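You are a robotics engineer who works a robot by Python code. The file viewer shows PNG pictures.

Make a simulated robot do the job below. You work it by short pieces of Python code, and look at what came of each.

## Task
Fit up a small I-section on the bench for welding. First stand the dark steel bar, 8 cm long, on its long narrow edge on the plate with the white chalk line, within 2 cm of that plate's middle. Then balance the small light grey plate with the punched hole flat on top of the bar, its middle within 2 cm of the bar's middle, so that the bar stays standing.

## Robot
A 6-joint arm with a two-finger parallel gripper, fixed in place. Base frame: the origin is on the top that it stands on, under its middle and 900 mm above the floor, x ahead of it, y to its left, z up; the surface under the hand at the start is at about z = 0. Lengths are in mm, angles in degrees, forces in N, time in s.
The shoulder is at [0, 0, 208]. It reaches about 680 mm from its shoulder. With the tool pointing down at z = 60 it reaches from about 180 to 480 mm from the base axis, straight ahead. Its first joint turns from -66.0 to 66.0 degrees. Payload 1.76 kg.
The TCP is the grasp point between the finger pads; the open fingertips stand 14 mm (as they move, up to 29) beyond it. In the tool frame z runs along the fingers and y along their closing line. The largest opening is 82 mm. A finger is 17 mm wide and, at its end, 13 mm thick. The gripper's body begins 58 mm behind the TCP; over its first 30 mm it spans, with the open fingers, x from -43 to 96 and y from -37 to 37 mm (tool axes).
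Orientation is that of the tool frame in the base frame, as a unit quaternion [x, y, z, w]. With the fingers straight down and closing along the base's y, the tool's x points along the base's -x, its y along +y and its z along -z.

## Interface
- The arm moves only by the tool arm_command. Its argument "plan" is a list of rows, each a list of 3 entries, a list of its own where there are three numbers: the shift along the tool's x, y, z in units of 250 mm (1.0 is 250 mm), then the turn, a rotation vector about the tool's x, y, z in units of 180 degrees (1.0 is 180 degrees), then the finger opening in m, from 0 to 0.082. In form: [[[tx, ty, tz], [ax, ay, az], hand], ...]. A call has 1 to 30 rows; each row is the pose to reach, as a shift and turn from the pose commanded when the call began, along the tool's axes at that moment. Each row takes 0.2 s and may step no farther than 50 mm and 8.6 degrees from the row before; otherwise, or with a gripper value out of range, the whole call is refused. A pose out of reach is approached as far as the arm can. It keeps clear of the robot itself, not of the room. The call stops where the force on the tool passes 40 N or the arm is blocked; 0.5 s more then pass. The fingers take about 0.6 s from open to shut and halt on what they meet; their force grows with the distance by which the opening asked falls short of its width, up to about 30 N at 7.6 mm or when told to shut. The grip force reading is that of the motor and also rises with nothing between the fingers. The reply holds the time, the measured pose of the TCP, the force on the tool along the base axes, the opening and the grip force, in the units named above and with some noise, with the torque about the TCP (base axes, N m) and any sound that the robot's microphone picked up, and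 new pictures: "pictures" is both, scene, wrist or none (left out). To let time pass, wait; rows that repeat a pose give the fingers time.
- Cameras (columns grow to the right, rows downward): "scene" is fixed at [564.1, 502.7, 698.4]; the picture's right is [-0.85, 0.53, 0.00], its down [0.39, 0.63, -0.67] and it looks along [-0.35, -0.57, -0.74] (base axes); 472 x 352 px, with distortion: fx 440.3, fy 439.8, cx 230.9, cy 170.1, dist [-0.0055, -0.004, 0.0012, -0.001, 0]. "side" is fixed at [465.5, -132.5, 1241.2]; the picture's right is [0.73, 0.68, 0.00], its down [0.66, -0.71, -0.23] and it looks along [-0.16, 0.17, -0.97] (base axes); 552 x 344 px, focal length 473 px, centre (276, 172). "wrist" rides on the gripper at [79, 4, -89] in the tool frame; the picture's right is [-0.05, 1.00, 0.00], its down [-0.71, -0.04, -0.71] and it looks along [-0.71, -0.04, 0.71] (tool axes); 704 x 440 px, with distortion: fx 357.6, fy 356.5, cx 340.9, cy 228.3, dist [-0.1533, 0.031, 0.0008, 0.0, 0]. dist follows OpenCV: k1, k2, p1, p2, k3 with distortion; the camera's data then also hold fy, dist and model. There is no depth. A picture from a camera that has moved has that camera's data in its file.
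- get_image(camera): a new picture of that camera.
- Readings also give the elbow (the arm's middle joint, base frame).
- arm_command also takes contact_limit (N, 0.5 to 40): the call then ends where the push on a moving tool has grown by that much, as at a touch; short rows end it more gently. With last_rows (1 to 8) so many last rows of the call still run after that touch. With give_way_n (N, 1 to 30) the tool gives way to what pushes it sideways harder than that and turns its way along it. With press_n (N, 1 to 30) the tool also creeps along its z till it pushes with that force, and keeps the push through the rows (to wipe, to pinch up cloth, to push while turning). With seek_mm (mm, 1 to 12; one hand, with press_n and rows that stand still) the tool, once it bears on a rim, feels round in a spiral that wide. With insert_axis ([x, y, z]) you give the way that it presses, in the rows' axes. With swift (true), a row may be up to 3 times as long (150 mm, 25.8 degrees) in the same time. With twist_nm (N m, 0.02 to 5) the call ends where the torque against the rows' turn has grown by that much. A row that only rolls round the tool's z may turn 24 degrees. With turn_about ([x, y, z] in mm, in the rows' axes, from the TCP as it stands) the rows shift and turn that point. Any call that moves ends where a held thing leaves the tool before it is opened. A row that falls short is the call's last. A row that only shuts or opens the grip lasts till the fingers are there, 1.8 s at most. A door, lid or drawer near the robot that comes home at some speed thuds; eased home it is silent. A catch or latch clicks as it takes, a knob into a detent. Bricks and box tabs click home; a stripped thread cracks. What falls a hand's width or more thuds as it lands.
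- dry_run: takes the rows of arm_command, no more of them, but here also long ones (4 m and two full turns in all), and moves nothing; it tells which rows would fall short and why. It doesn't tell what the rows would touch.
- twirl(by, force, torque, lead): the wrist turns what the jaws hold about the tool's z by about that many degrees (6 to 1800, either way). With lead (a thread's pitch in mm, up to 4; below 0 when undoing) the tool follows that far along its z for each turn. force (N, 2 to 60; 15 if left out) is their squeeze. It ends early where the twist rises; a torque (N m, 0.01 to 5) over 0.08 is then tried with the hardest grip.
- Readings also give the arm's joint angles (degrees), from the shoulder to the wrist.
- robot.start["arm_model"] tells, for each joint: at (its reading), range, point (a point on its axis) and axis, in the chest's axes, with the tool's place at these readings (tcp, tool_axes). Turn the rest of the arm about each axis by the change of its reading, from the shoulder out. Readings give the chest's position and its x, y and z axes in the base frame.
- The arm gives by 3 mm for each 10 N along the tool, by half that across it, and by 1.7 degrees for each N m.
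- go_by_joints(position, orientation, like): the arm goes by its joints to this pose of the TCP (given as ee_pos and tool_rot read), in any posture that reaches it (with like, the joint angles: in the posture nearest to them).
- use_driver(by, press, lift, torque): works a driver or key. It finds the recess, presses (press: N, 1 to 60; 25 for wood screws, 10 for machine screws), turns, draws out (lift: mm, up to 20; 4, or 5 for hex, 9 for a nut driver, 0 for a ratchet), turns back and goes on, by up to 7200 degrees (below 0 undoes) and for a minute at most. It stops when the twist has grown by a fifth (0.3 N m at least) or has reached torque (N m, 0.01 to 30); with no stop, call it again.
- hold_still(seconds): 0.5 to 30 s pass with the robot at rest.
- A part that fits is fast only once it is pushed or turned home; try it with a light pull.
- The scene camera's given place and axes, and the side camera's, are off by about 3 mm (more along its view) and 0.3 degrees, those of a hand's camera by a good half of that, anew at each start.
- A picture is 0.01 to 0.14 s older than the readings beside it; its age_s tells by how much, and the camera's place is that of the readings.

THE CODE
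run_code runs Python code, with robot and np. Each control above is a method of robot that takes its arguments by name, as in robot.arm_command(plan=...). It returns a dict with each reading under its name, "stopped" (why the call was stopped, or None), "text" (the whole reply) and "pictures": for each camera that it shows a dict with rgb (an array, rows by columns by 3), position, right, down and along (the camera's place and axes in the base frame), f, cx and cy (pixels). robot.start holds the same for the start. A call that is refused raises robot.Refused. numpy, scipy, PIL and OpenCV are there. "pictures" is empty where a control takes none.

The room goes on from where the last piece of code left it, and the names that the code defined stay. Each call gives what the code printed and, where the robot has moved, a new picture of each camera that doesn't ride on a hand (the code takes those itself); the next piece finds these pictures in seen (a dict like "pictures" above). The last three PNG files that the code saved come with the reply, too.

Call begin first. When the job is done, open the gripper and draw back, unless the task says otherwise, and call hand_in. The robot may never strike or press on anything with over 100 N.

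Request:
begin()

```text
The code runs in /workdir/runs/start0.
time: 0.0
ee_pos: [270.6, -89.4, 311.1]
tool_rot: [0.0, 1.0, -0.001, 0.001]
force: [-0.1, -0.3, -0.2]
torque: [0.01, 0.01, 0.0]
grip_width: 81.5
grip_force: 0.1
joint angles: [18.3, 4.9, 0.0, 74.6, 0.3, 100.5, -18.6]
elbow: [43.3, -15.2, 432.7]
chest position: [0.3, 0.1, 207.9]
chest axes: [[1.0, 0.0, 0.0], [0.0, 1.0, 0.0], [0.0, 0.0, 1.0]]
at 0 s; pictures: scene, side
```

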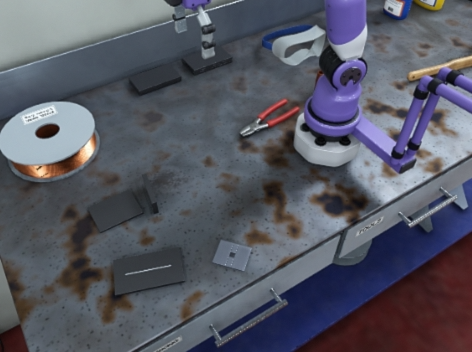

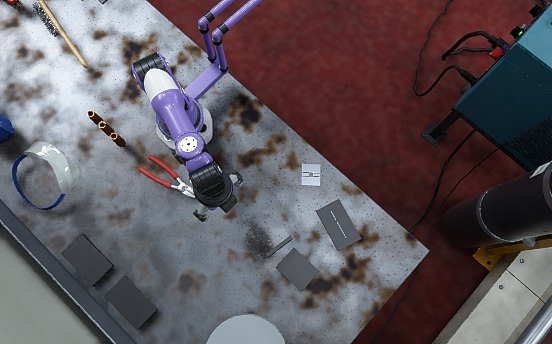

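```python
import cv2, json
from PIL import Image
print(robot.start.keys())
print(robot.start['arm_model'])
print(robot.start['text'])
for k,p in robot.start['pictures'].items():
    print(k,{a:b for a,b in p.items() if a!='rgb'})
w=robot.get_image(camera='wrist')
print(w.keys())
print(w['text'])
def save(name,rgb,box=None,s=1):
    im=Image.fromarray(rgb)
    if box: im=im.crop(box)
    im=im.resize((int(im.width*s),int(im.height*s)),Image.BICUBIC)
    im.save(name)
P=robot.start['pictures']
save('a.png',P['scene']['rgb'],(70,150,290,320),5)
save('b.png',P['side']['rgb'],(230,140,390,310),6)
save('c.png',w['pictures']['wrist']['rgb'],None,1.5)
print({a:b for a,b in w['pictures']['wrist'].items() if a!='rgb'})
```

```text
dict_keys(['stopped', 'text', 'time', 'ee_pos', 'tool_rot', 'force', 'torque', 'grip_width', 'grip_force', 'joint angles', 'elbow', 'chest position', 'chest axes', 'pictures', 'arm_model'])
{'at': [18.34, 4.86, 0.0, 74.6, 0.25, 100.47, -18.61], 'range': [[-64.0, 64.0], [-84.0, 118.0], [0.0, 0.0], [2.0, 147.0], [-84.0, 84.0], [-115.0, 115.0], [-172.0, 172.0]], 'point': [[0.0, 0.0, -108.0], [0.0, 0.0, 0.0], [5.6, -1.8, 68.9], [41.9, -13.9, 227.5], [222.4, -73.7, 288.1], [270.5, -89.9, 297.5], [270.6, -89.9, 236.5]], 'axis': [[0.0, 0.0, -1.0], [0.3147, 0.9492, 0.0], [0.0, 0.0, 0.0], [0.3147, 0.9492, 0.0], [0.1737, -0.0576, -0.9831], [0.3188, 0.9478, 0.0008], [0.0016, 0.0003, -1.0]], 'slides': [False, False, False, False, False, False, False], 'tcp': [270.8, -89.8, 103.1], 'tool_axes': [[-1.0, -0.0003, -0.0016], [-0.0003, 1.0, 0.0003], [0.0016, 0.0003, -1.0]]}
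time: 0.0
ee_pos: [270.6, -89.4, 311.1]
tool_rot: [0.0, 1.0, -0.001, 0.001]
force: [-0.1, -0.3, -0.2]
torque: [0.01, 0.01, 0.0]
grip_width: 81.5
grip_force: 0.1
joint angles: [18.3, 4.9, 0.0, 74.6, 0.3, 100.5, -18.6]
elbow: [43.3, -15.2, 432.7]
chest position: [0.3, 0.1, 207.9]
chest axes: [[1.0, 0.0, 0.0], [0.0, 1.0, 0.0], [0.0, 0.0, 1.0]]
scene {'position': array([564.1, 502.7, 698.4]), 'right': array([-0.8494,  0.5277,  0.    ]), 'down': array([ 0.3905,  0.6285, -0.6726]), 'along': array([-0.355 , -0.5713, -0.74  ]), 'f': 440.3, 'cx': 230.9, 'cy': 170.1, 'fy': 439.8, 'dist': array([-0.0055, -0.004 ,  0.0012, -0.001 ,  0.    ]), 'model': 'radial', 'age_s': 0.027}
wrist {'position': array([191.6, -85.1, 400.3]), 'right': array([0.0531, 0.9986, 0.0011]), 'down': array([ 0.7055, -0.0383,  0.7076]), 'along': array([ 0.7066, -0.0367, -0.7066]), 'f': 357.6, 'cx': 340.9, 'cy': 228.3, 'fy': 356.5, 'dist': array([-0.1533,  0.031 ,  0.0008,  0.    ,  0.    ]), 'model': 'radial', 'age_s': 0.023}
side {'position': array([ 465.5, -132.5, 1241.2]), 'right': array([0.7302, 0.6833, 0.    ]), 'down': array([ 0.6647, -0.7103, -0.2316]), 'along': array([-0.1582,  0.1691, -0.9728]), 'f': 472.6, 'cx': 276.0, 'cy': 172.0, 'age_s': 0.025}
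dict_keys(['stopped', 'text', 'taken', 'pictures'])
taken
{'position': array([191.6, -85.1, 400.3]), 'right': array([0.0531, 0.9986, 0.0011]), 'down': array([ 0.7055, -0.0383,  0.7076]), 'along': array([ 0.7066, -0.0367, -0.7066]), 'f': 357.6, 'cx': 340.9, 'cy': 228.3, 'fy': 356.5, 'dist': array([-0.1533,  0.031 ,  0.0008,  0.    ,  0.    ]), 'model': 'radial', 'age_s': 0.023}
at 0 s; pictures: a.png, b.png, c.png
```

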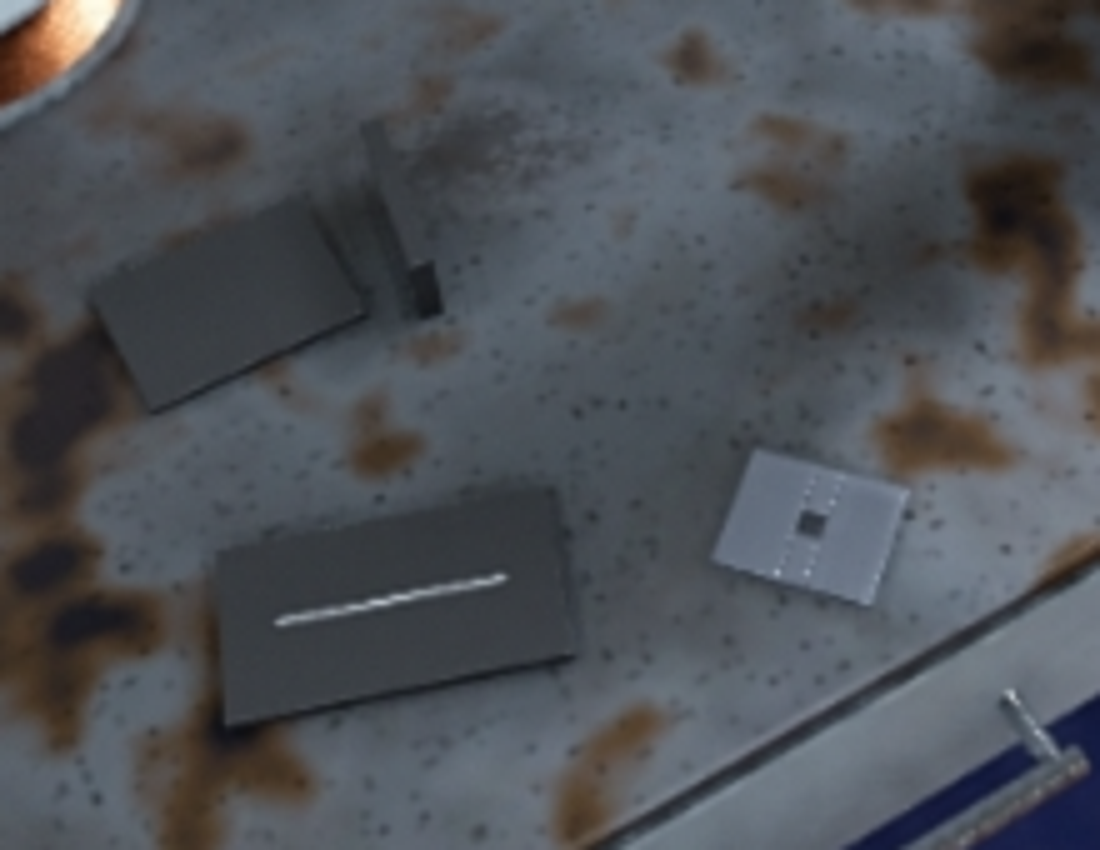

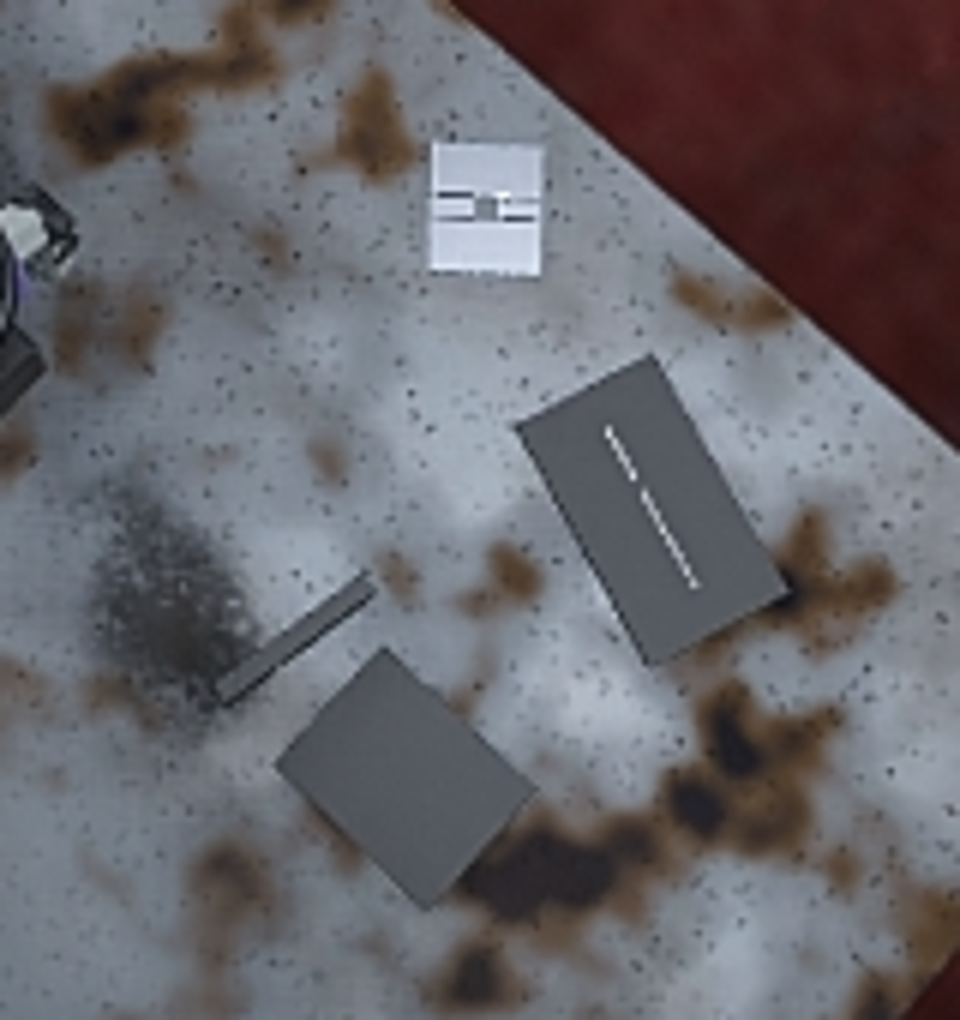

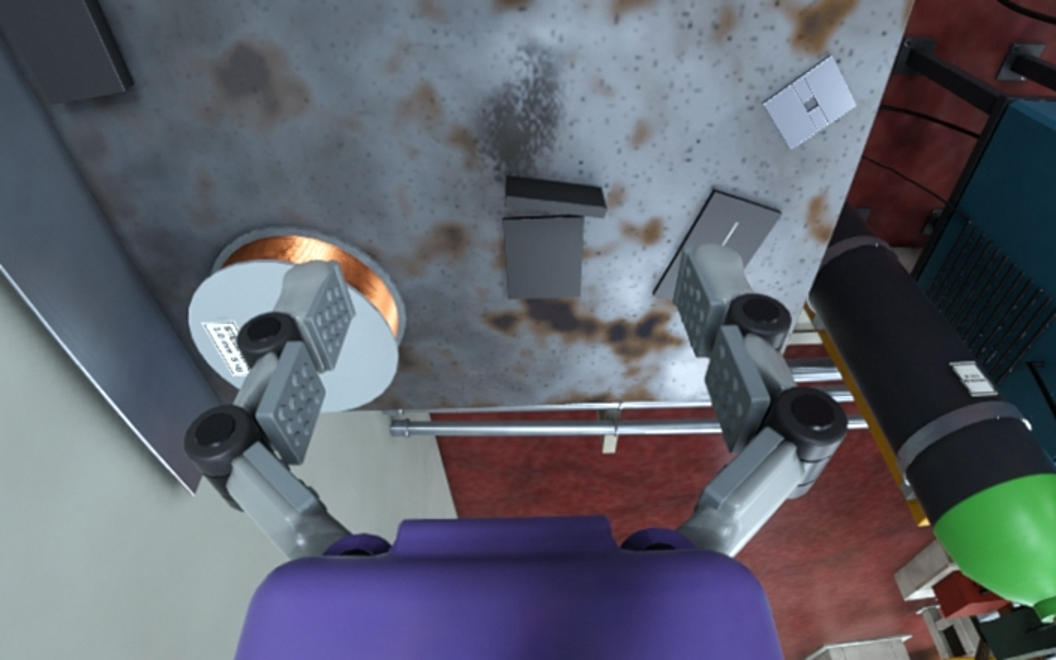

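```python
from scipy.spatial.transform import Rotation as Rot
def Kd(p):
    K=np.array([[p['f'],0,p['cx']],[0,p.get('fy',p['f']),p['cy']],[0,0,1.]])
    d=np.array(p.get('dist',np.zeros(5)),float)
    return K,d
def Rc(p): return np.array([p['right'],p['down'],p['along']]).T
def ray(p,uv):
    K,d=Kd(p)
    n=cv2.undistortPointsIter(np.array(uv,float).reshape(1,1,2),K,d,None,None,(3,100,1e-9)).ravel()
    v=Rc(p)@np.array([n[0],n[1],1]); return v/np.linalg.norm(v)
def onz(p,uv,z=0):
    v=ray(p,uv); o=np.array(p['position']); return o+v*(z-o[2])/v[2]
def proj(p,X):
    K,d=Kd(p); X=np.array(X,float).reshape(-1,3)
    c=(X-np.array(p['position']))@Rc(p)
    return cv2.projectPoints(c,np.zeros(3),np.zeros(3),K,d)[0].reshape(-1,2)
def tri(obs):
    A=np.zeros((3,3));b=np.zeros(3)
    for p,uv in obs:
        v=ray(p,uv);M=np.eye(3)-np.outer(v,v);A+=M;b+=M@np.array(p['position'])
    X=np.linalg.solve(A,b)
    return X,[np.round(proj(p,X)[0]-uv,1) for p,uv in obs]
np.set_printoptions(precision=1,suppress=True)
S=P['scene'];D=P['side'];W=w['pictures']['wrist']
sc=lambda x,y:(70+x/5-.5,150+y/5-.5)
sd=lambda x,y:(230+x/6-.5,140+y/6-.5)
wr=lambda x,y:(x/1.5-.5,y/1.5-.5)
print('chalk plate')
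for a,b in [((555,487),(515,427)),((577,652),(652,353)),((226,720),(792,590)),((217,552),(650,665))]:
    print(tri([(S,sc(*a)),(D,sd(*b))]))
print('line')
for a,b in [((507,577),(607,426)),((276,623),(697,588))]:
    print(tri([(S,sc(*a)),(D,sd(*b))]))
print('small')
for a,b,c in [((755,449),(431,143),(763,103)),((910,489),(544,144),(831,55)),((871,604),(541,275),(857,104)),((712,561),(430,271),(792,149))]:
    print(tri([(S,sc(*a)),(D,sd(*b))]), onz(D,sd(*b),4),onz(S,sc(*a),4),onz(W,wr(*c),4))
print('bar')
for a,b,c in [((410,265),(372,585),(605,216)),((435,260),(364,570),(606,207)),((362,124),(222,700),(505,204)),((383,120),(214,686),(505,195))]:
    print(tri([(S,sc(*a)),(D,sd(*b)),(W,wr(*c))]))
```

```text
chalk plate
(array([410.7,  77.7,   0.6]), [array([-0.5,  0.2]), array([-0.2, -0.3])])
(array([434.3, 143. ,   3. ]), [array([ 0.2, -0.1]), array([0.1, 0.1])])
(array([547.6, 105.3,   7.6]), [array([ 0.3, -0.1]), array([0.1, 0.2])])
(array([524.9,  39.7,   3.2]), [array([ 0.7, -0.2]), array([0.3, 0.4])])
line
(array([441.7, 104.6,   4.5]), [array([ 0.4, -0.1]), array([0.2, 0.2])])
(array([518. ,  78.3,   4.4]), [array([ 0.8, -0.3]), array([0.4, 0.4])])
small
(array([327.7, 131.1,  45. ]), [array([13.1, -5.1]), array([5.2, 8. ])]) [297.8 146.9   4. ] [339.5 104.6   4. ] [340.3  97.6   4. ]
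(array([330.3, 172.7,  54.7]), [array([-6.2,  1.8]), array([-1.9, -3.8])]) [335.3 181.4   4. ] [300.1 149.6   4. ] [302.6 142.1   4. ]
(array([348. , 154.5, -40. ]), [array([-12.9,   3.3]), array([-4., -8.])]) [374.6 135.6   4. ] [338.  181.8   4. ] [339.1 175.3   4. ]
(array([346.5, 110. , -52.1]), [array([ 7.5, -2.8]), array([3.1, 4.6])]) [337.2 103.1   4. ] [377.  137.2   4. ] [378.2 131.2   4. ]
bar
(array([417.1, -21.1,  34. ]), [array([ 0.2, -0.9]), array([0.5, 1.2]), array([ 2. , -1.9])])
(array([409.1, -19.4,  33. ]), [array([-0.6, -0.8]), array([0. , 1.1]), array([ 3.1, -2.2])])
(array([403. , -99.1,  32.9]), [array([-0.1, -1. ]), array([0.5, 1. ]), array([ 2. , -2.1])])
(array([395.6, -97.8,  31.9]), [array([-0.6, -0.9]), array([0. , 0.9]), array([ 2.8, -2.2])])
at 0 s; pictures: none, as the robot has not moved
```

```python
st={'r':robot.start,'g':0.082}
R0=Rot.from_quat([0,1,0,0])
def ori(yaw,lean=0):
    # lean>0: fingers point forward (along yaw direction)
    return Rot.from_euler('z',yaw,degrees=True)*Rot.from_euler('y',-lean,degrees=True)*R0
def pose():
    r=st['r']; return np.array(r['ee_pos'],float),Rot.from_quat(r['tool_rot'])
def rows_to(p,R,g,step=30,astep=6,n=None,ease=False):
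    p0,Rn=pose()
    d=Rn.inv().apply(np.array(p,float)-p0); rv=(Rn.inv()*R).as_rotvec()
    if n is None: n=int(max(1,np.ceil(np.linalg.norm(d)/step),np.ceil(np.degrees(np.linalg.norm(rv))/astep)))
    out=[]
    for i in range(1,n+1):
        t=i/n
        out.append([list(d*t/250),list(rv*t/np.pi),g])
    return out
def show(r):
    R=Rot.from_quat(r['tool_rot']); M=R.as_matrix()
    yaw=np.degrees(np.arctan2(-M[0,1],M[1,1])); f=np.array([np.cos(np.radians(yaw)),np.sin(np.radians(yaw)),0])
    print('t',r['time'],'pos',r['ee_pos'],'yaw %.1f lean %.1f roll %.1f'%(yaw,np.degrees(np.arcsin(M[:,2]@f)),np.degrees(np.arcsin(M[2,1]))),'F',r['force'],'T',r['torque'],'w',r['grip_width'],'gf',r['grip_force'],'stop',r['stopped'])
    for l in r['text'].split('\n'):
        if 'sound' in l.lower() or 'hear' in l.lower(): print('   ',l)
def cmd(plan,**k):
    r=robot.arm_command(plan=plan,**k); st['r']=r; st['g']=plan[-1][2]; show(r); return r
def go(p,R=None,g=None,step=30,astep=6,n=None,hold=0,**k):
    if R is None: R=pose()[1]
    if g is None: g=st['g']
    rows=rows_to(p,R,g,step,astep,n)
    rows+= [rows[-1]]*hold
    assert len(rows)<=30,len(rows)
    return cmd(rows,**k)
def dry(p,R):
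    r=robot.dry_run(plan=rows_to(p,R,0.08,n=1)); return r['text']
def pic(c='wrist'): return robot.get_image(camera=c)['pictures'][c]
for lean in (0,3,6,10):
  for z in (45,65,100):
    print(lean,z,dry([479.5,91.5,z],ori(-19,lean)))
```

```text
0 45 would fall short: row 1 (row 1: the arm is stretched; short by 11.0 mm and 1.0 degrees; no clear posture reaches the last pose from here; it does with the tool turned by [7.0, -13.0, 0.0] degrees about the base axes)
0 65 would fall short: row 1 (row 1: the arm is stretched; short by 15.0 mm and 1.0 degrees; no clear posture reaches the last pose from here; it does with the tool turned by [7.0, -13.0, 0.0] degrees about the base axes)
0 100 would fall short: row 1 (row 1: the arm is stretched; short by 22.0 mm and 1.0 degrees; no clear posture reaches the last pose from here; it does with the tool turned by [7.0, -13.0, 0.0] degrees about the base axes)
3 45 every row is in reach
3 65 every row is in reach
3 100 would fall short: row 1 (row 1: the arm is stretched; short by 13.0 mm and 1.0 degrees; no clear posture reaches the last pose from here; it does with the tool turned by [7.0, -13.0, 1.0] degrees about the base axes)
6 45 every row is in reach
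6 65 every row is in reach
6 100 every row is in reach
10 45 every row is in reach
10 65 every row is in reach
10 100 every row is in reach
at 0 s; pictures: scene, side
```

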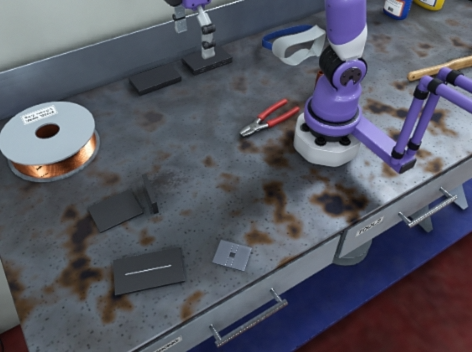

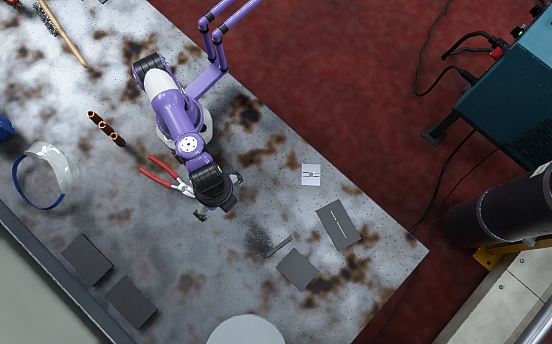

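```python
V={}
go([370,-59,130],ori(0,0),hold=2)
V['b1']=pic(); save('a.png',V['b1']['rgb'],None,2)
go([430,60,130],ori(0,12),hold=2)
V['c1']=pic(); save('b.png',V['c1']['rgb'],None,2)
go([310,135,100],ori(0,0),hold=2)
V['s1']=pic(); save('c.png',V['s1']['rgb'],None,2)
```

```text
t 1.9 pos [369.8, -57.7, 130.1] yaw -0.0 lean 0.0 roll -0.1 F [0.1, -0.9, 0.0] T [0.02, 0.01, -0.01] w 81.5 gf 0.0 stop None
t 3.4 pos [430.7, 58.9, 131.9] yaw 0.0 lean 11.9 roll 0.2 F [0.4, -0.7, 0.1] T [0.02, 0.0, -0.03] w 81.5 gf 0.0 stop None
t 4.9 pos [307.8, 134.5, 97.5] yaw -0.2 lean 0.1 roll 0.1 F [0.4, -0.8, 0.7] T [-0.01, 0.01, 0.01] w 81.5 gf 0.0 stop None
at 5 s; pictures: scene, side, a.png, b.png, c.png
```

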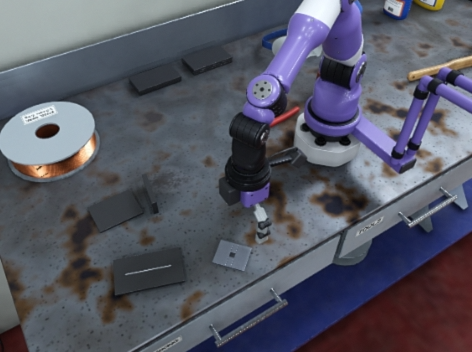

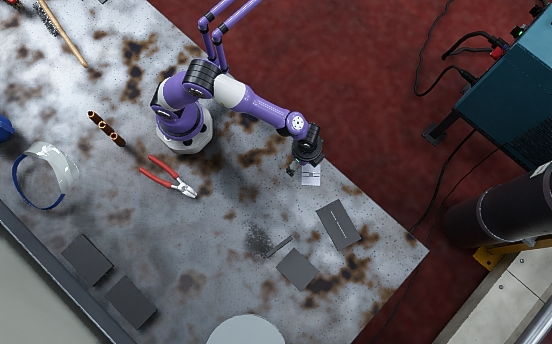

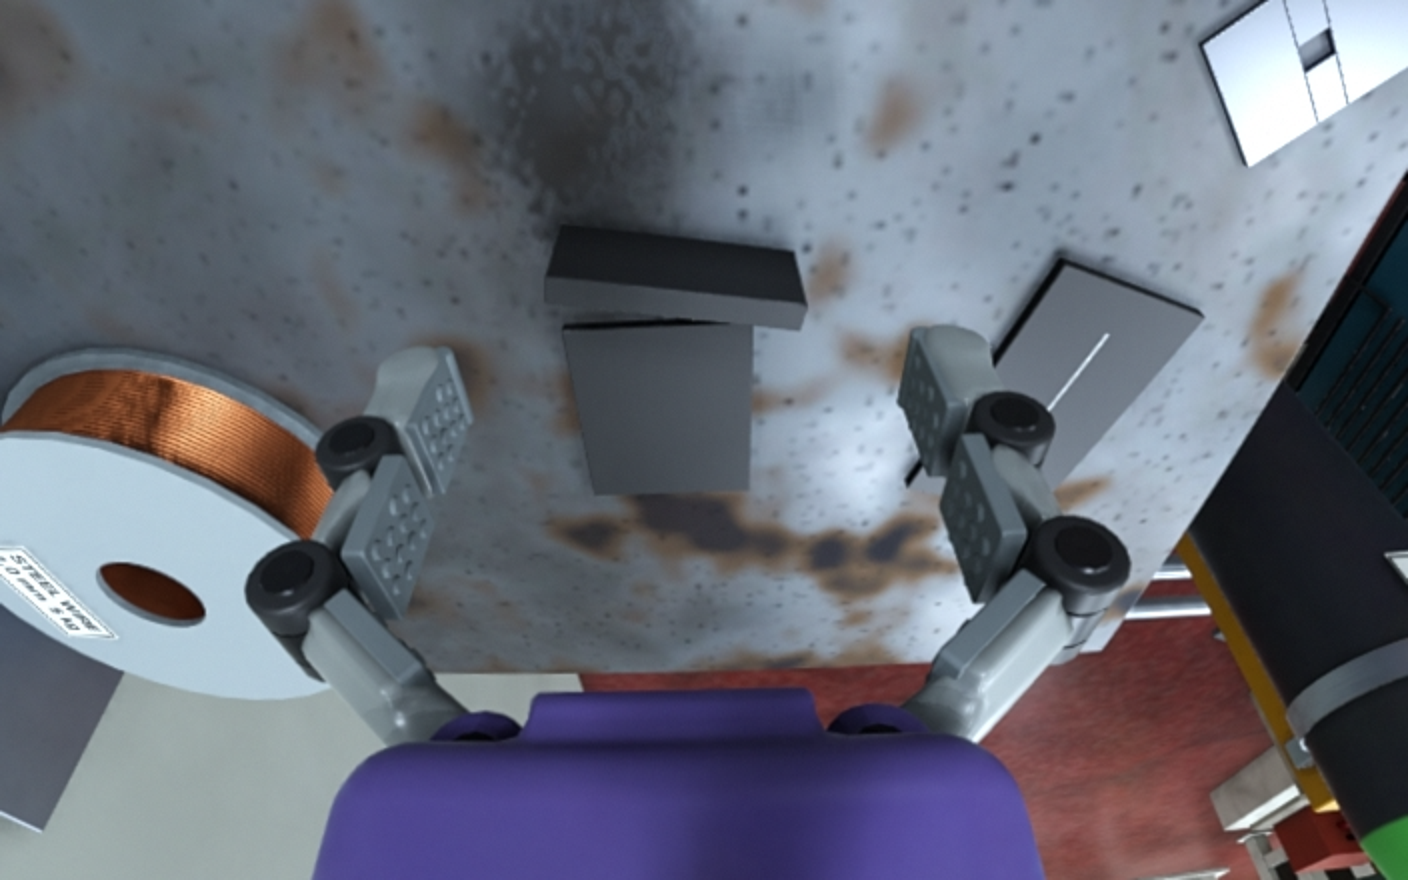

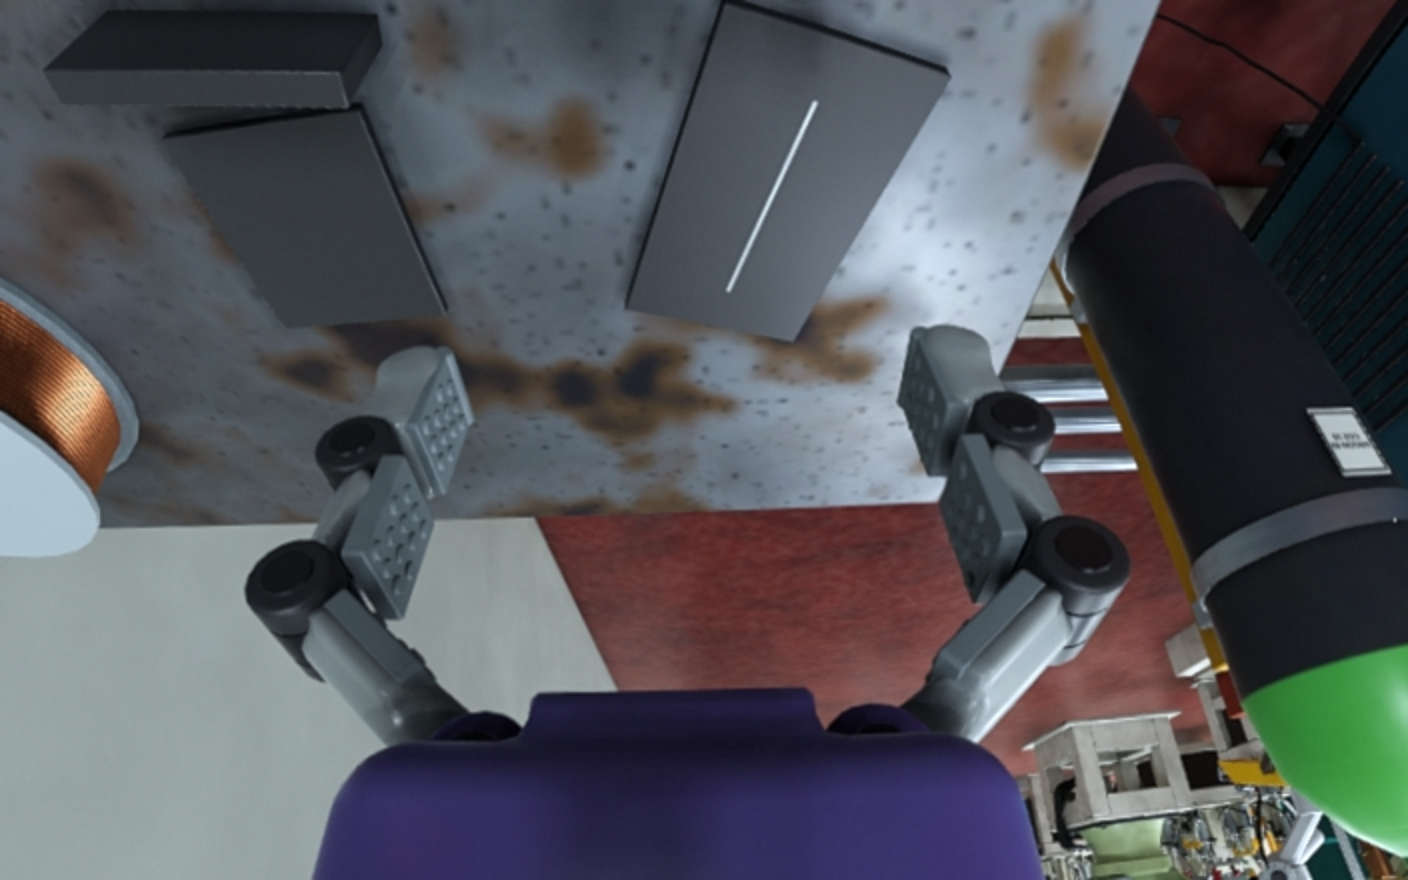

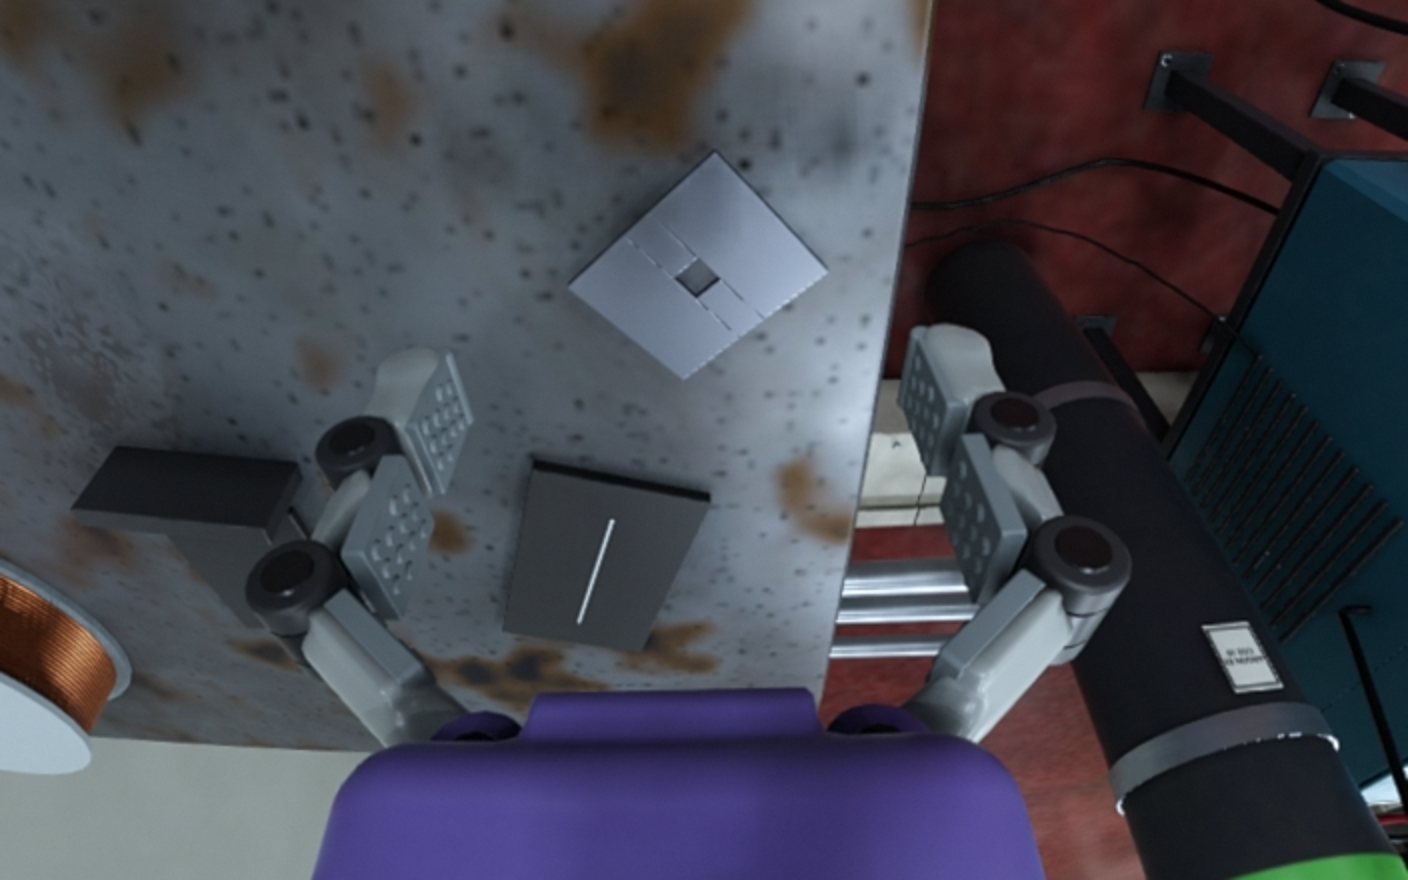

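```python
h=lambda x,y:(x/2-.5,y/2-.5)
b1,c1,s1=V['b1'],V['c1'],V['s1']
print('bar top')
print(tri([(b1,h(546,275)),(c1,h(46,70)),(s1,h(72,508))]))
print(tri([(b1,h(545,302)),(c1,h(63,103))]))
print(tri([(b1,h(807,305)),(c1,h(342,71)),(s1,h(266,526))]))
print(tri([(b1,h(800,330)),(c1,h(348,107))]))
print('bar bottom')
print(tri([(b1,h(561,226)),(c1,h(107,11)),(s1,h(118,447))]))
print(tri([(b1,h(795,251)),(c1,h(377,14)),(s1,h(297,463))]))
print('chalk')
print(tri([(b1,h(1108,335)),(c1,h(815,102)),(s1,h(612,520))]))
print(tri([(c1,h(729,291)),(s1,h(580,623))]))
print(tri([(b1,h(1063,264)),(c1,h(726,5)),(s1,h(533,469))]))
print(tri([(b1,h(1201,316)),(c1,h(949,75)),(s1,h(710,501))]))
print(tri([(c1,h(629,308)),(s1,h(504,630))]))
print(tri([(c1,h(795,341)),(s1,h(642,651))]))
print('small')
print(tri([(b1,h(1203,45)),(s1,h(570,288))]))
print(tri([(b1,h(1250,166)),(s1,h(685,380))]))
for uv in [(570,288),(715,153),(829,271),(685,380)]: print(onz(s1,h(*uv),4))
go([335,138,90],ori(42,0),hold=3)
V['s2']=pic(); save('a.png',V['s2']['rgb'],None,2)
go([335,138,90],ori(-48,0),hold=3)
V['s3']=pic(); save('b.png',V['s3']['rgb'],None,2)
```

```text
bar top
(array([396.6, -98.7,  33.9]), [array([-0.5,  0.6]), array([-1.7, -1.8]), array([1.2, 0.4])])
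(array([ 406.2, -100.5,   33.6]), [array([-0.1,  0.8]), array([-0.1, -1. ])])
(array([410.8, -21.4,  33.2]), [array([-0.5, -0.5]), array([-0.6, -0.8]), array([0.8, 0.8])])
(array([420.1, -22.9,  34.2]), [array([-0.1,  0.5]), array([ 0. , -0.7])])
bar bottom
(array([396.9, -98.6,   0.9]), [array([-0.5, -0.2]), array([-0.2, -0.9]), array([0.5, 0.6])])
(array([410.4, -21.2,   1.3]), [array([-0.3,  0.2]), array([-0.8, -1.1]), array([0.8, 0.5])])
chalk
(array([444.7,  99.4,   6.5]), [array([-0.3,  0.1]), array([-0.1, -0.7]), array([0.3, 0.3])])
(array([520. ,  73.9,   6.4]), [array([-0.2, -0.2]), array([0.2, 0.1])])
(array([415.8,  73.4,   4.2]), [array([0. , 0.6]), array([-0.9, -1.2]), array([0.6, 0.1])])
(array([438.4, 138.5,   3.5]), [array([0.2, 0.3]), array([-0.6, -0.4]), array([ 0.2, -0.1])])
(array([525.9,  35.6,   6.3]), [array([-0.8, -0.6]), array([0.6, 0.4])])
(array([550.2, 100.7,   5.3]), [array([-0.3, -0.3]), array([0.2, 0.2])])
small
(array([341. ,  99.3,   1.5]), [array([-0.,  0.]), array([-0. , -0.1])])
(array([378.3, 131.9,   2.1]), [array([0. , 0.2]), array([-0.1, -0.2])])
[339.5  99.8   4. ]
[300.9 144.1   4. ]
[338.1 176.5   4. ]
[377. 132.   4.]
t 7.2 pos [336.6, 138.6, 89.6] yaw 42.3 lean -0.1 roll 0.0 F [0.6, 0.9, -0.1] T [0.0, -0.01, 0.03] w 81.5 gf 0.2 stop None
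t 11.1 pos [335.9, 136.7, 92.1] yaw -47.9 lean 0.1 roll -0.2 F [0.4, -0.2, 0.7] T [0.02, 0.02, 0.03] w 81.5 gf 0.0 stop None
at 11 s; pictures: scene, side, a.png, b.png
```

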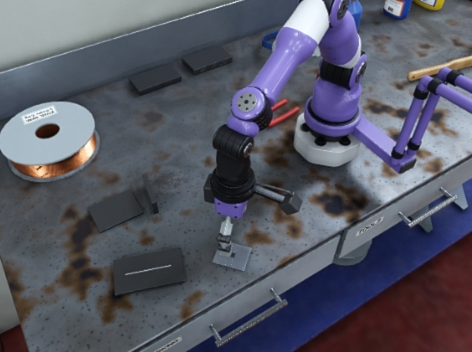

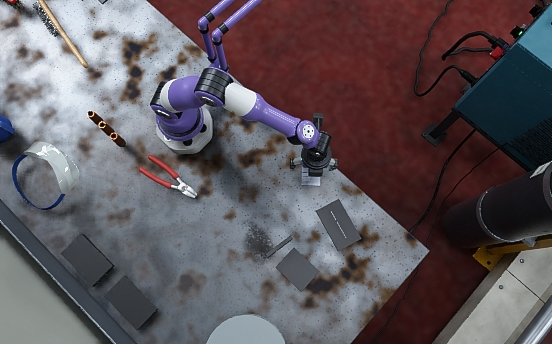

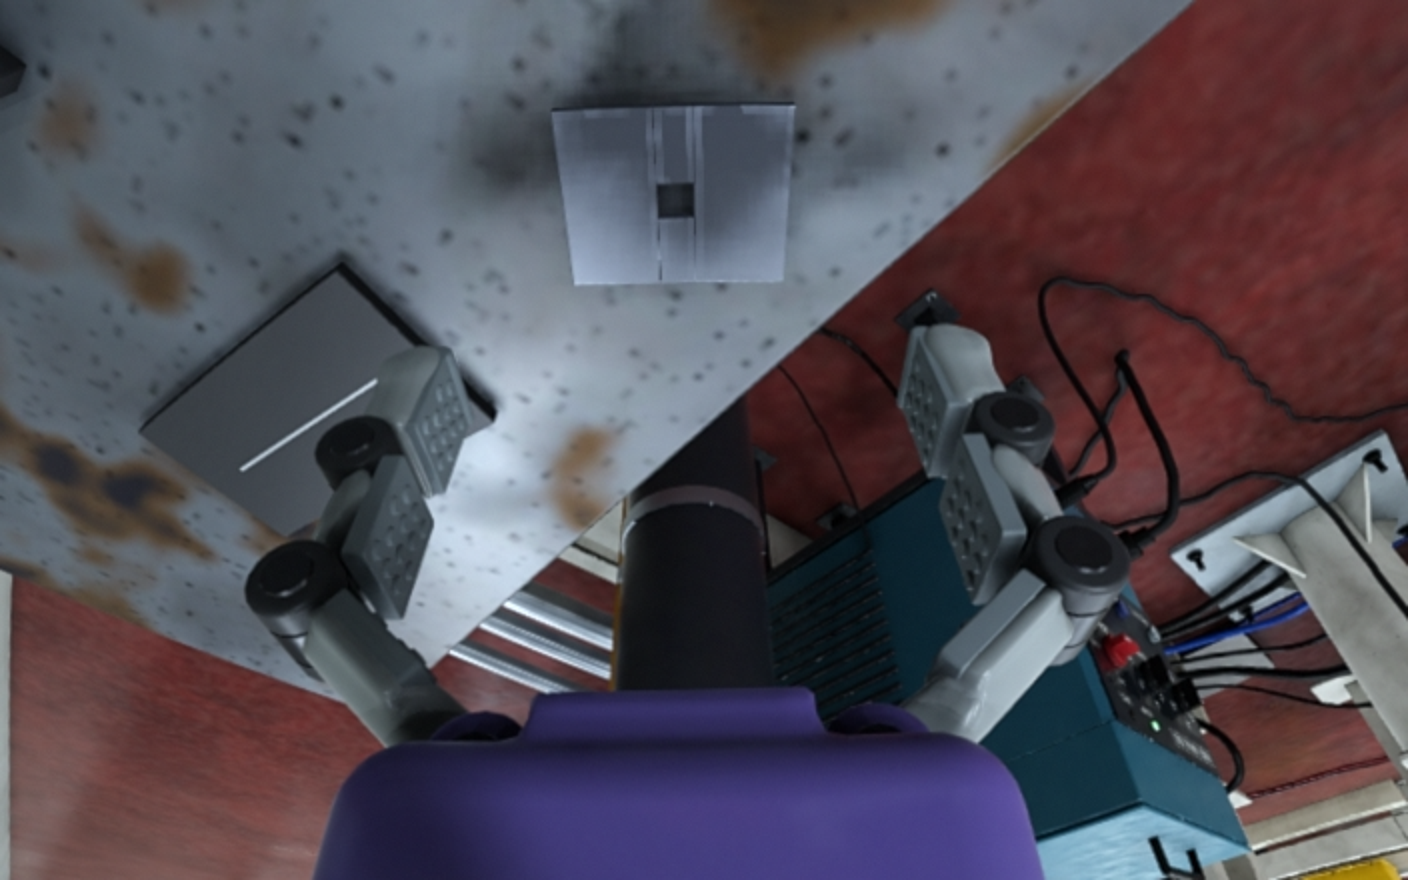

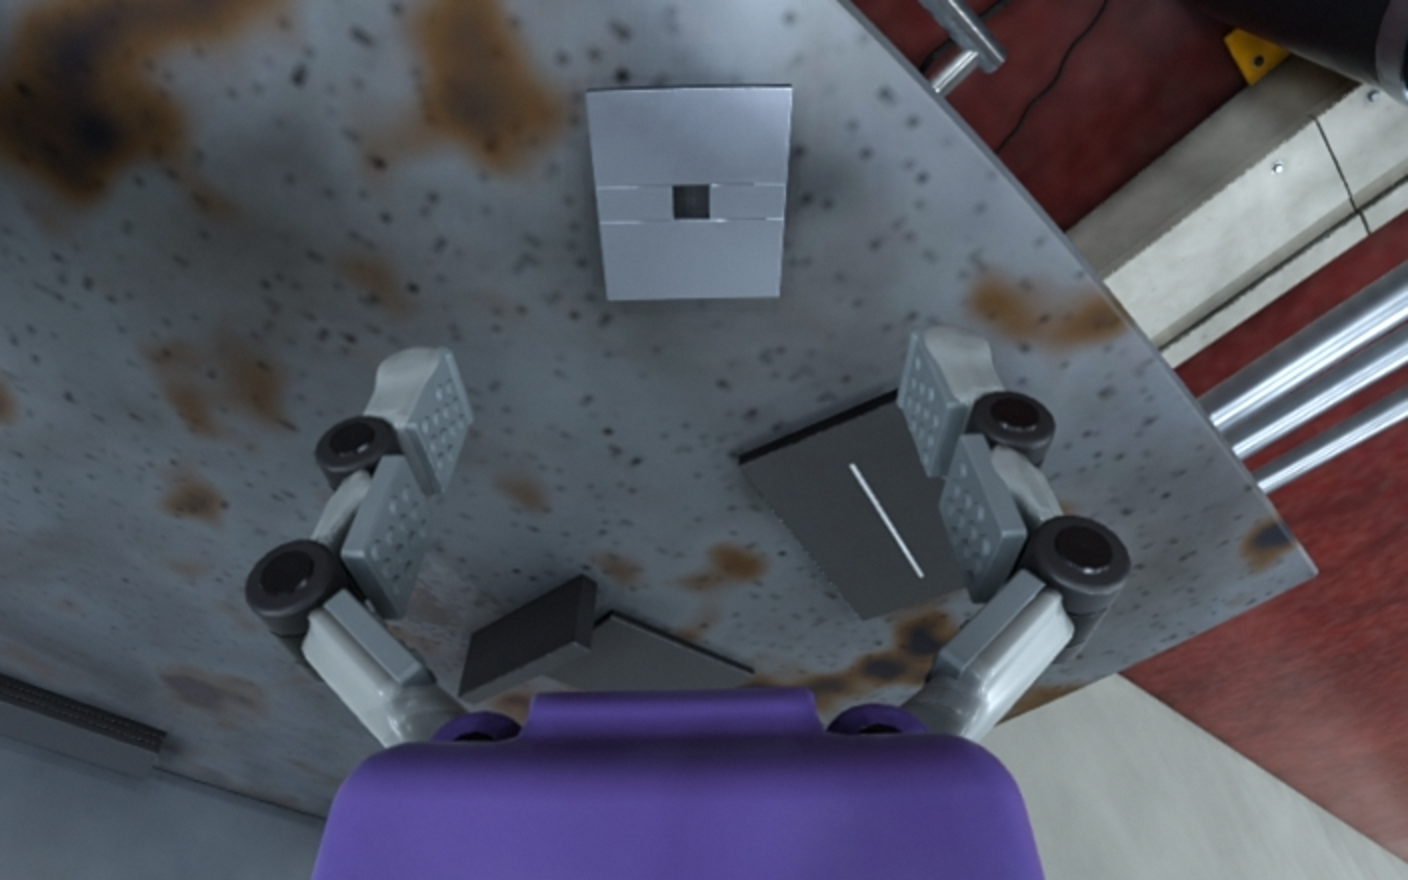

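```python
go([305,150,60],ori(-20,20),hold=3)
V['s4']=pic(); 
c=proj(V['s4'],[339,138,3])[0]; print(c)
box4=(int(c[0])-110,int(c[1])-80,int(c[0])+110,int(c[1])+80); print(box4)
save('a.png',V['s4']['rgb'],box4,6)
go([350,60,130],ori(20,10),hold=0)
go([408,-61,120],ori(80,10),hold=3)
V['b2']=pic(); save('b.png',V['b2']['rgb'],None,2)
print(st['r']['joint angles'])
```

```text
t 13.0 pos [304.7, 150.5, 58.2] yaw -20.1 lean 20.1 roll 0.3 F [0.1, 0.1, -0.1] T [0.02, 0.03, 0.01] w 81.5 gf 0.0 stop None
[339.8 145.9]
(229, 65, 449, 225)
t 14.9 pos [348.9, 61.5, 131.0] yaw 20.1 lean 9.8 roll 0.1 F [0.6, 0.3, -0.7] T [0.02, 0.01, -0.02] w 81.5 gf 0.1 stop None
t 17.7 pos [407.6, -62.7, 119.9] yaw 79.7 lean 9.9 roll -0.2 F [-0.5, -0.1, 0.5] T [0.01, -0.03, 0.03] w 81.5 gf 0.1 stop None
[17.1, 42.2, 0.0, 65.5, -31.1, 70.7, -67.2]
at 18 s; pictures: scene, side, a.png, b.png
```

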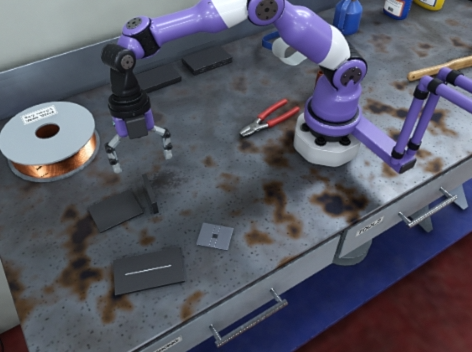

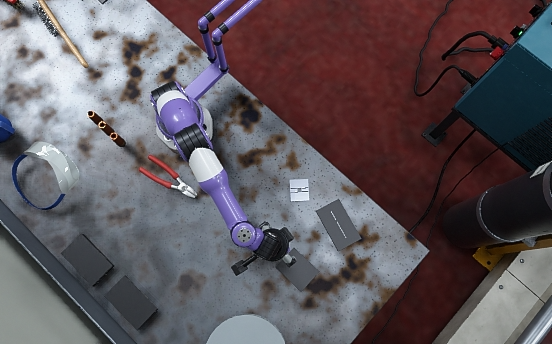

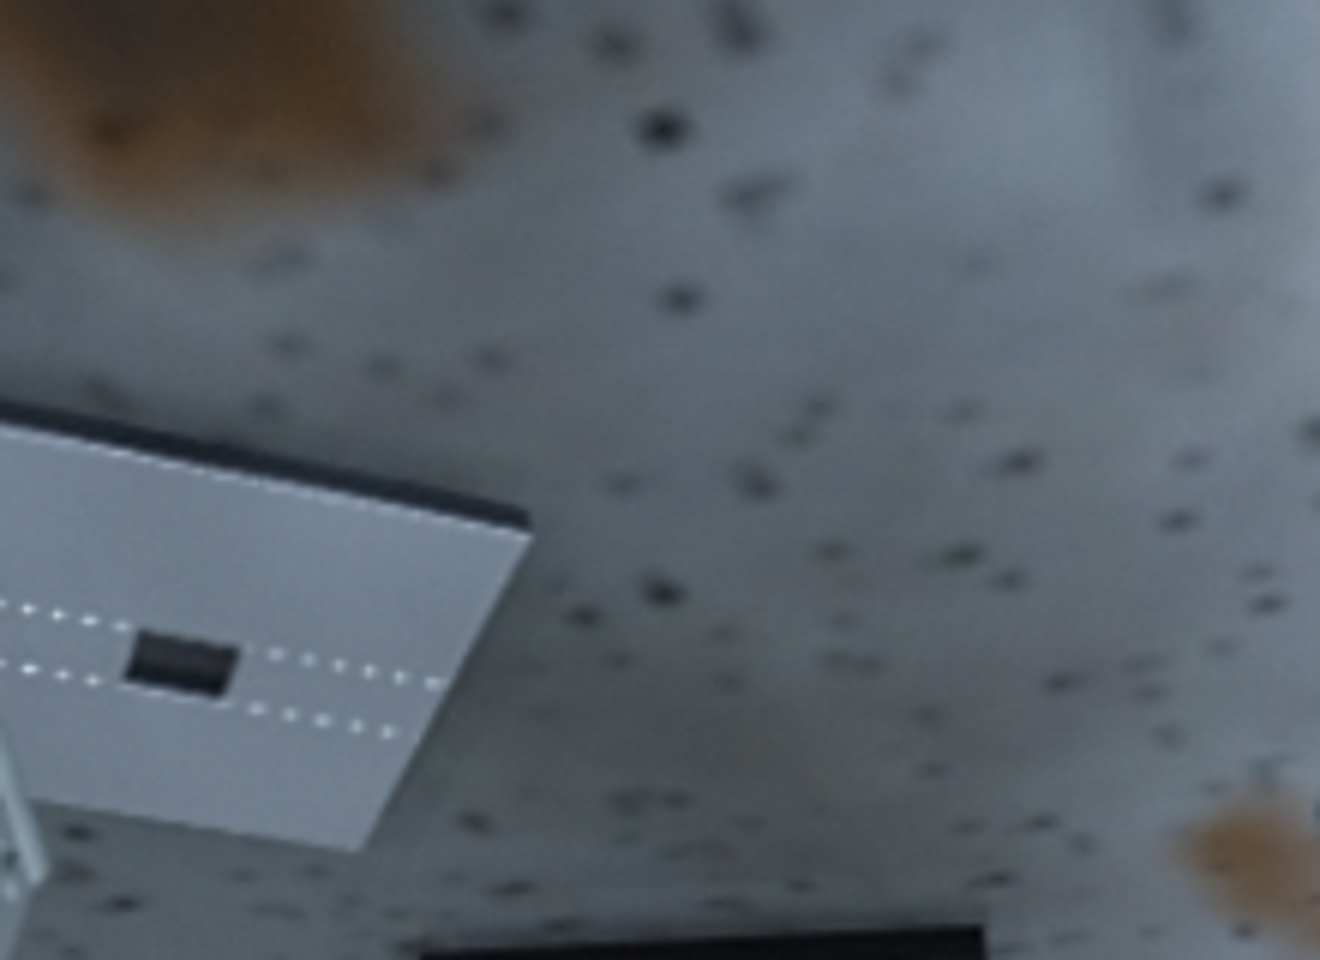

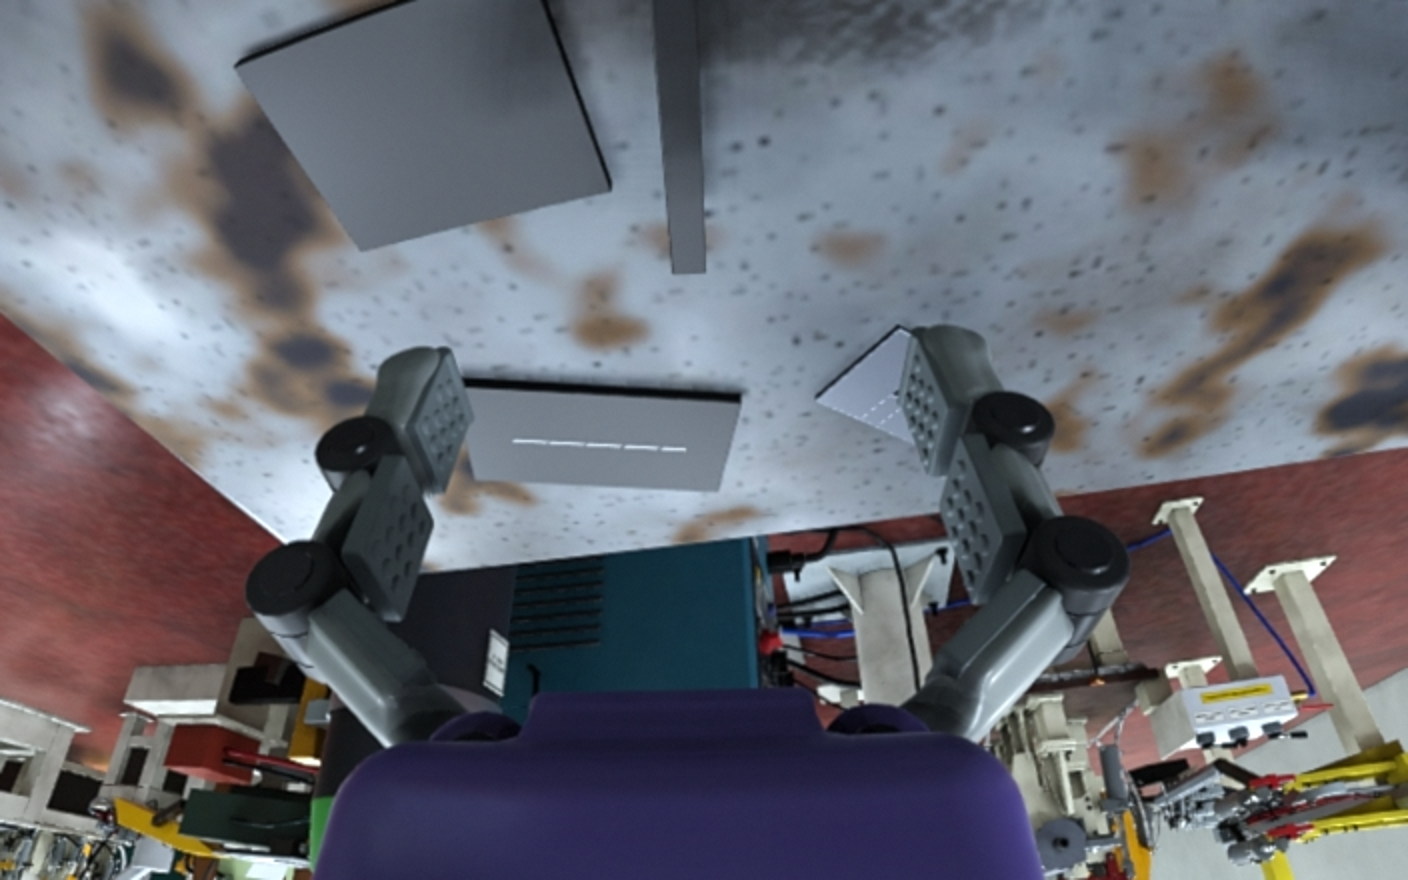

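```python
print(st['r']['text'])
save('a.png',V['s4']['rgb'],None,2)
S2=pic('scene');D2=pic('side')
save('b.png',S2['rgb'],(70,150,290,320),5)
save('c.png',D2['rgb'],(230,140,390,310),6)
```

```text
time: 17.7
ee_pos: [407.6, -62.7, 119.9]
tool_rot: [-0.639, 0.765, 0.054, 0.067]
force: [-0.5, -0.1, 0.5]
mean force: [0.2, 0.21, -0.12]
torque: [0.01, -0.03, 0.03]
grip_width: 81.5
grip_force: 0.1
joint angles: [17.1, 42.2, 0.0, 65.5, -31.1, 70.7, -67.2]
elbow: [167.0, -49.2, 362.0]
joints allow a turn about the tool's z of: [240.0, -100.0]
chest position: [0.3, 0.1, 207.9]
chest axes: [[1.0, 0.0, 0.0], [0.0, 1.0, 0.0], [0.0, 0.0, 1.0]]
at 18 s; pictures: a.png, b.png, c.png
```

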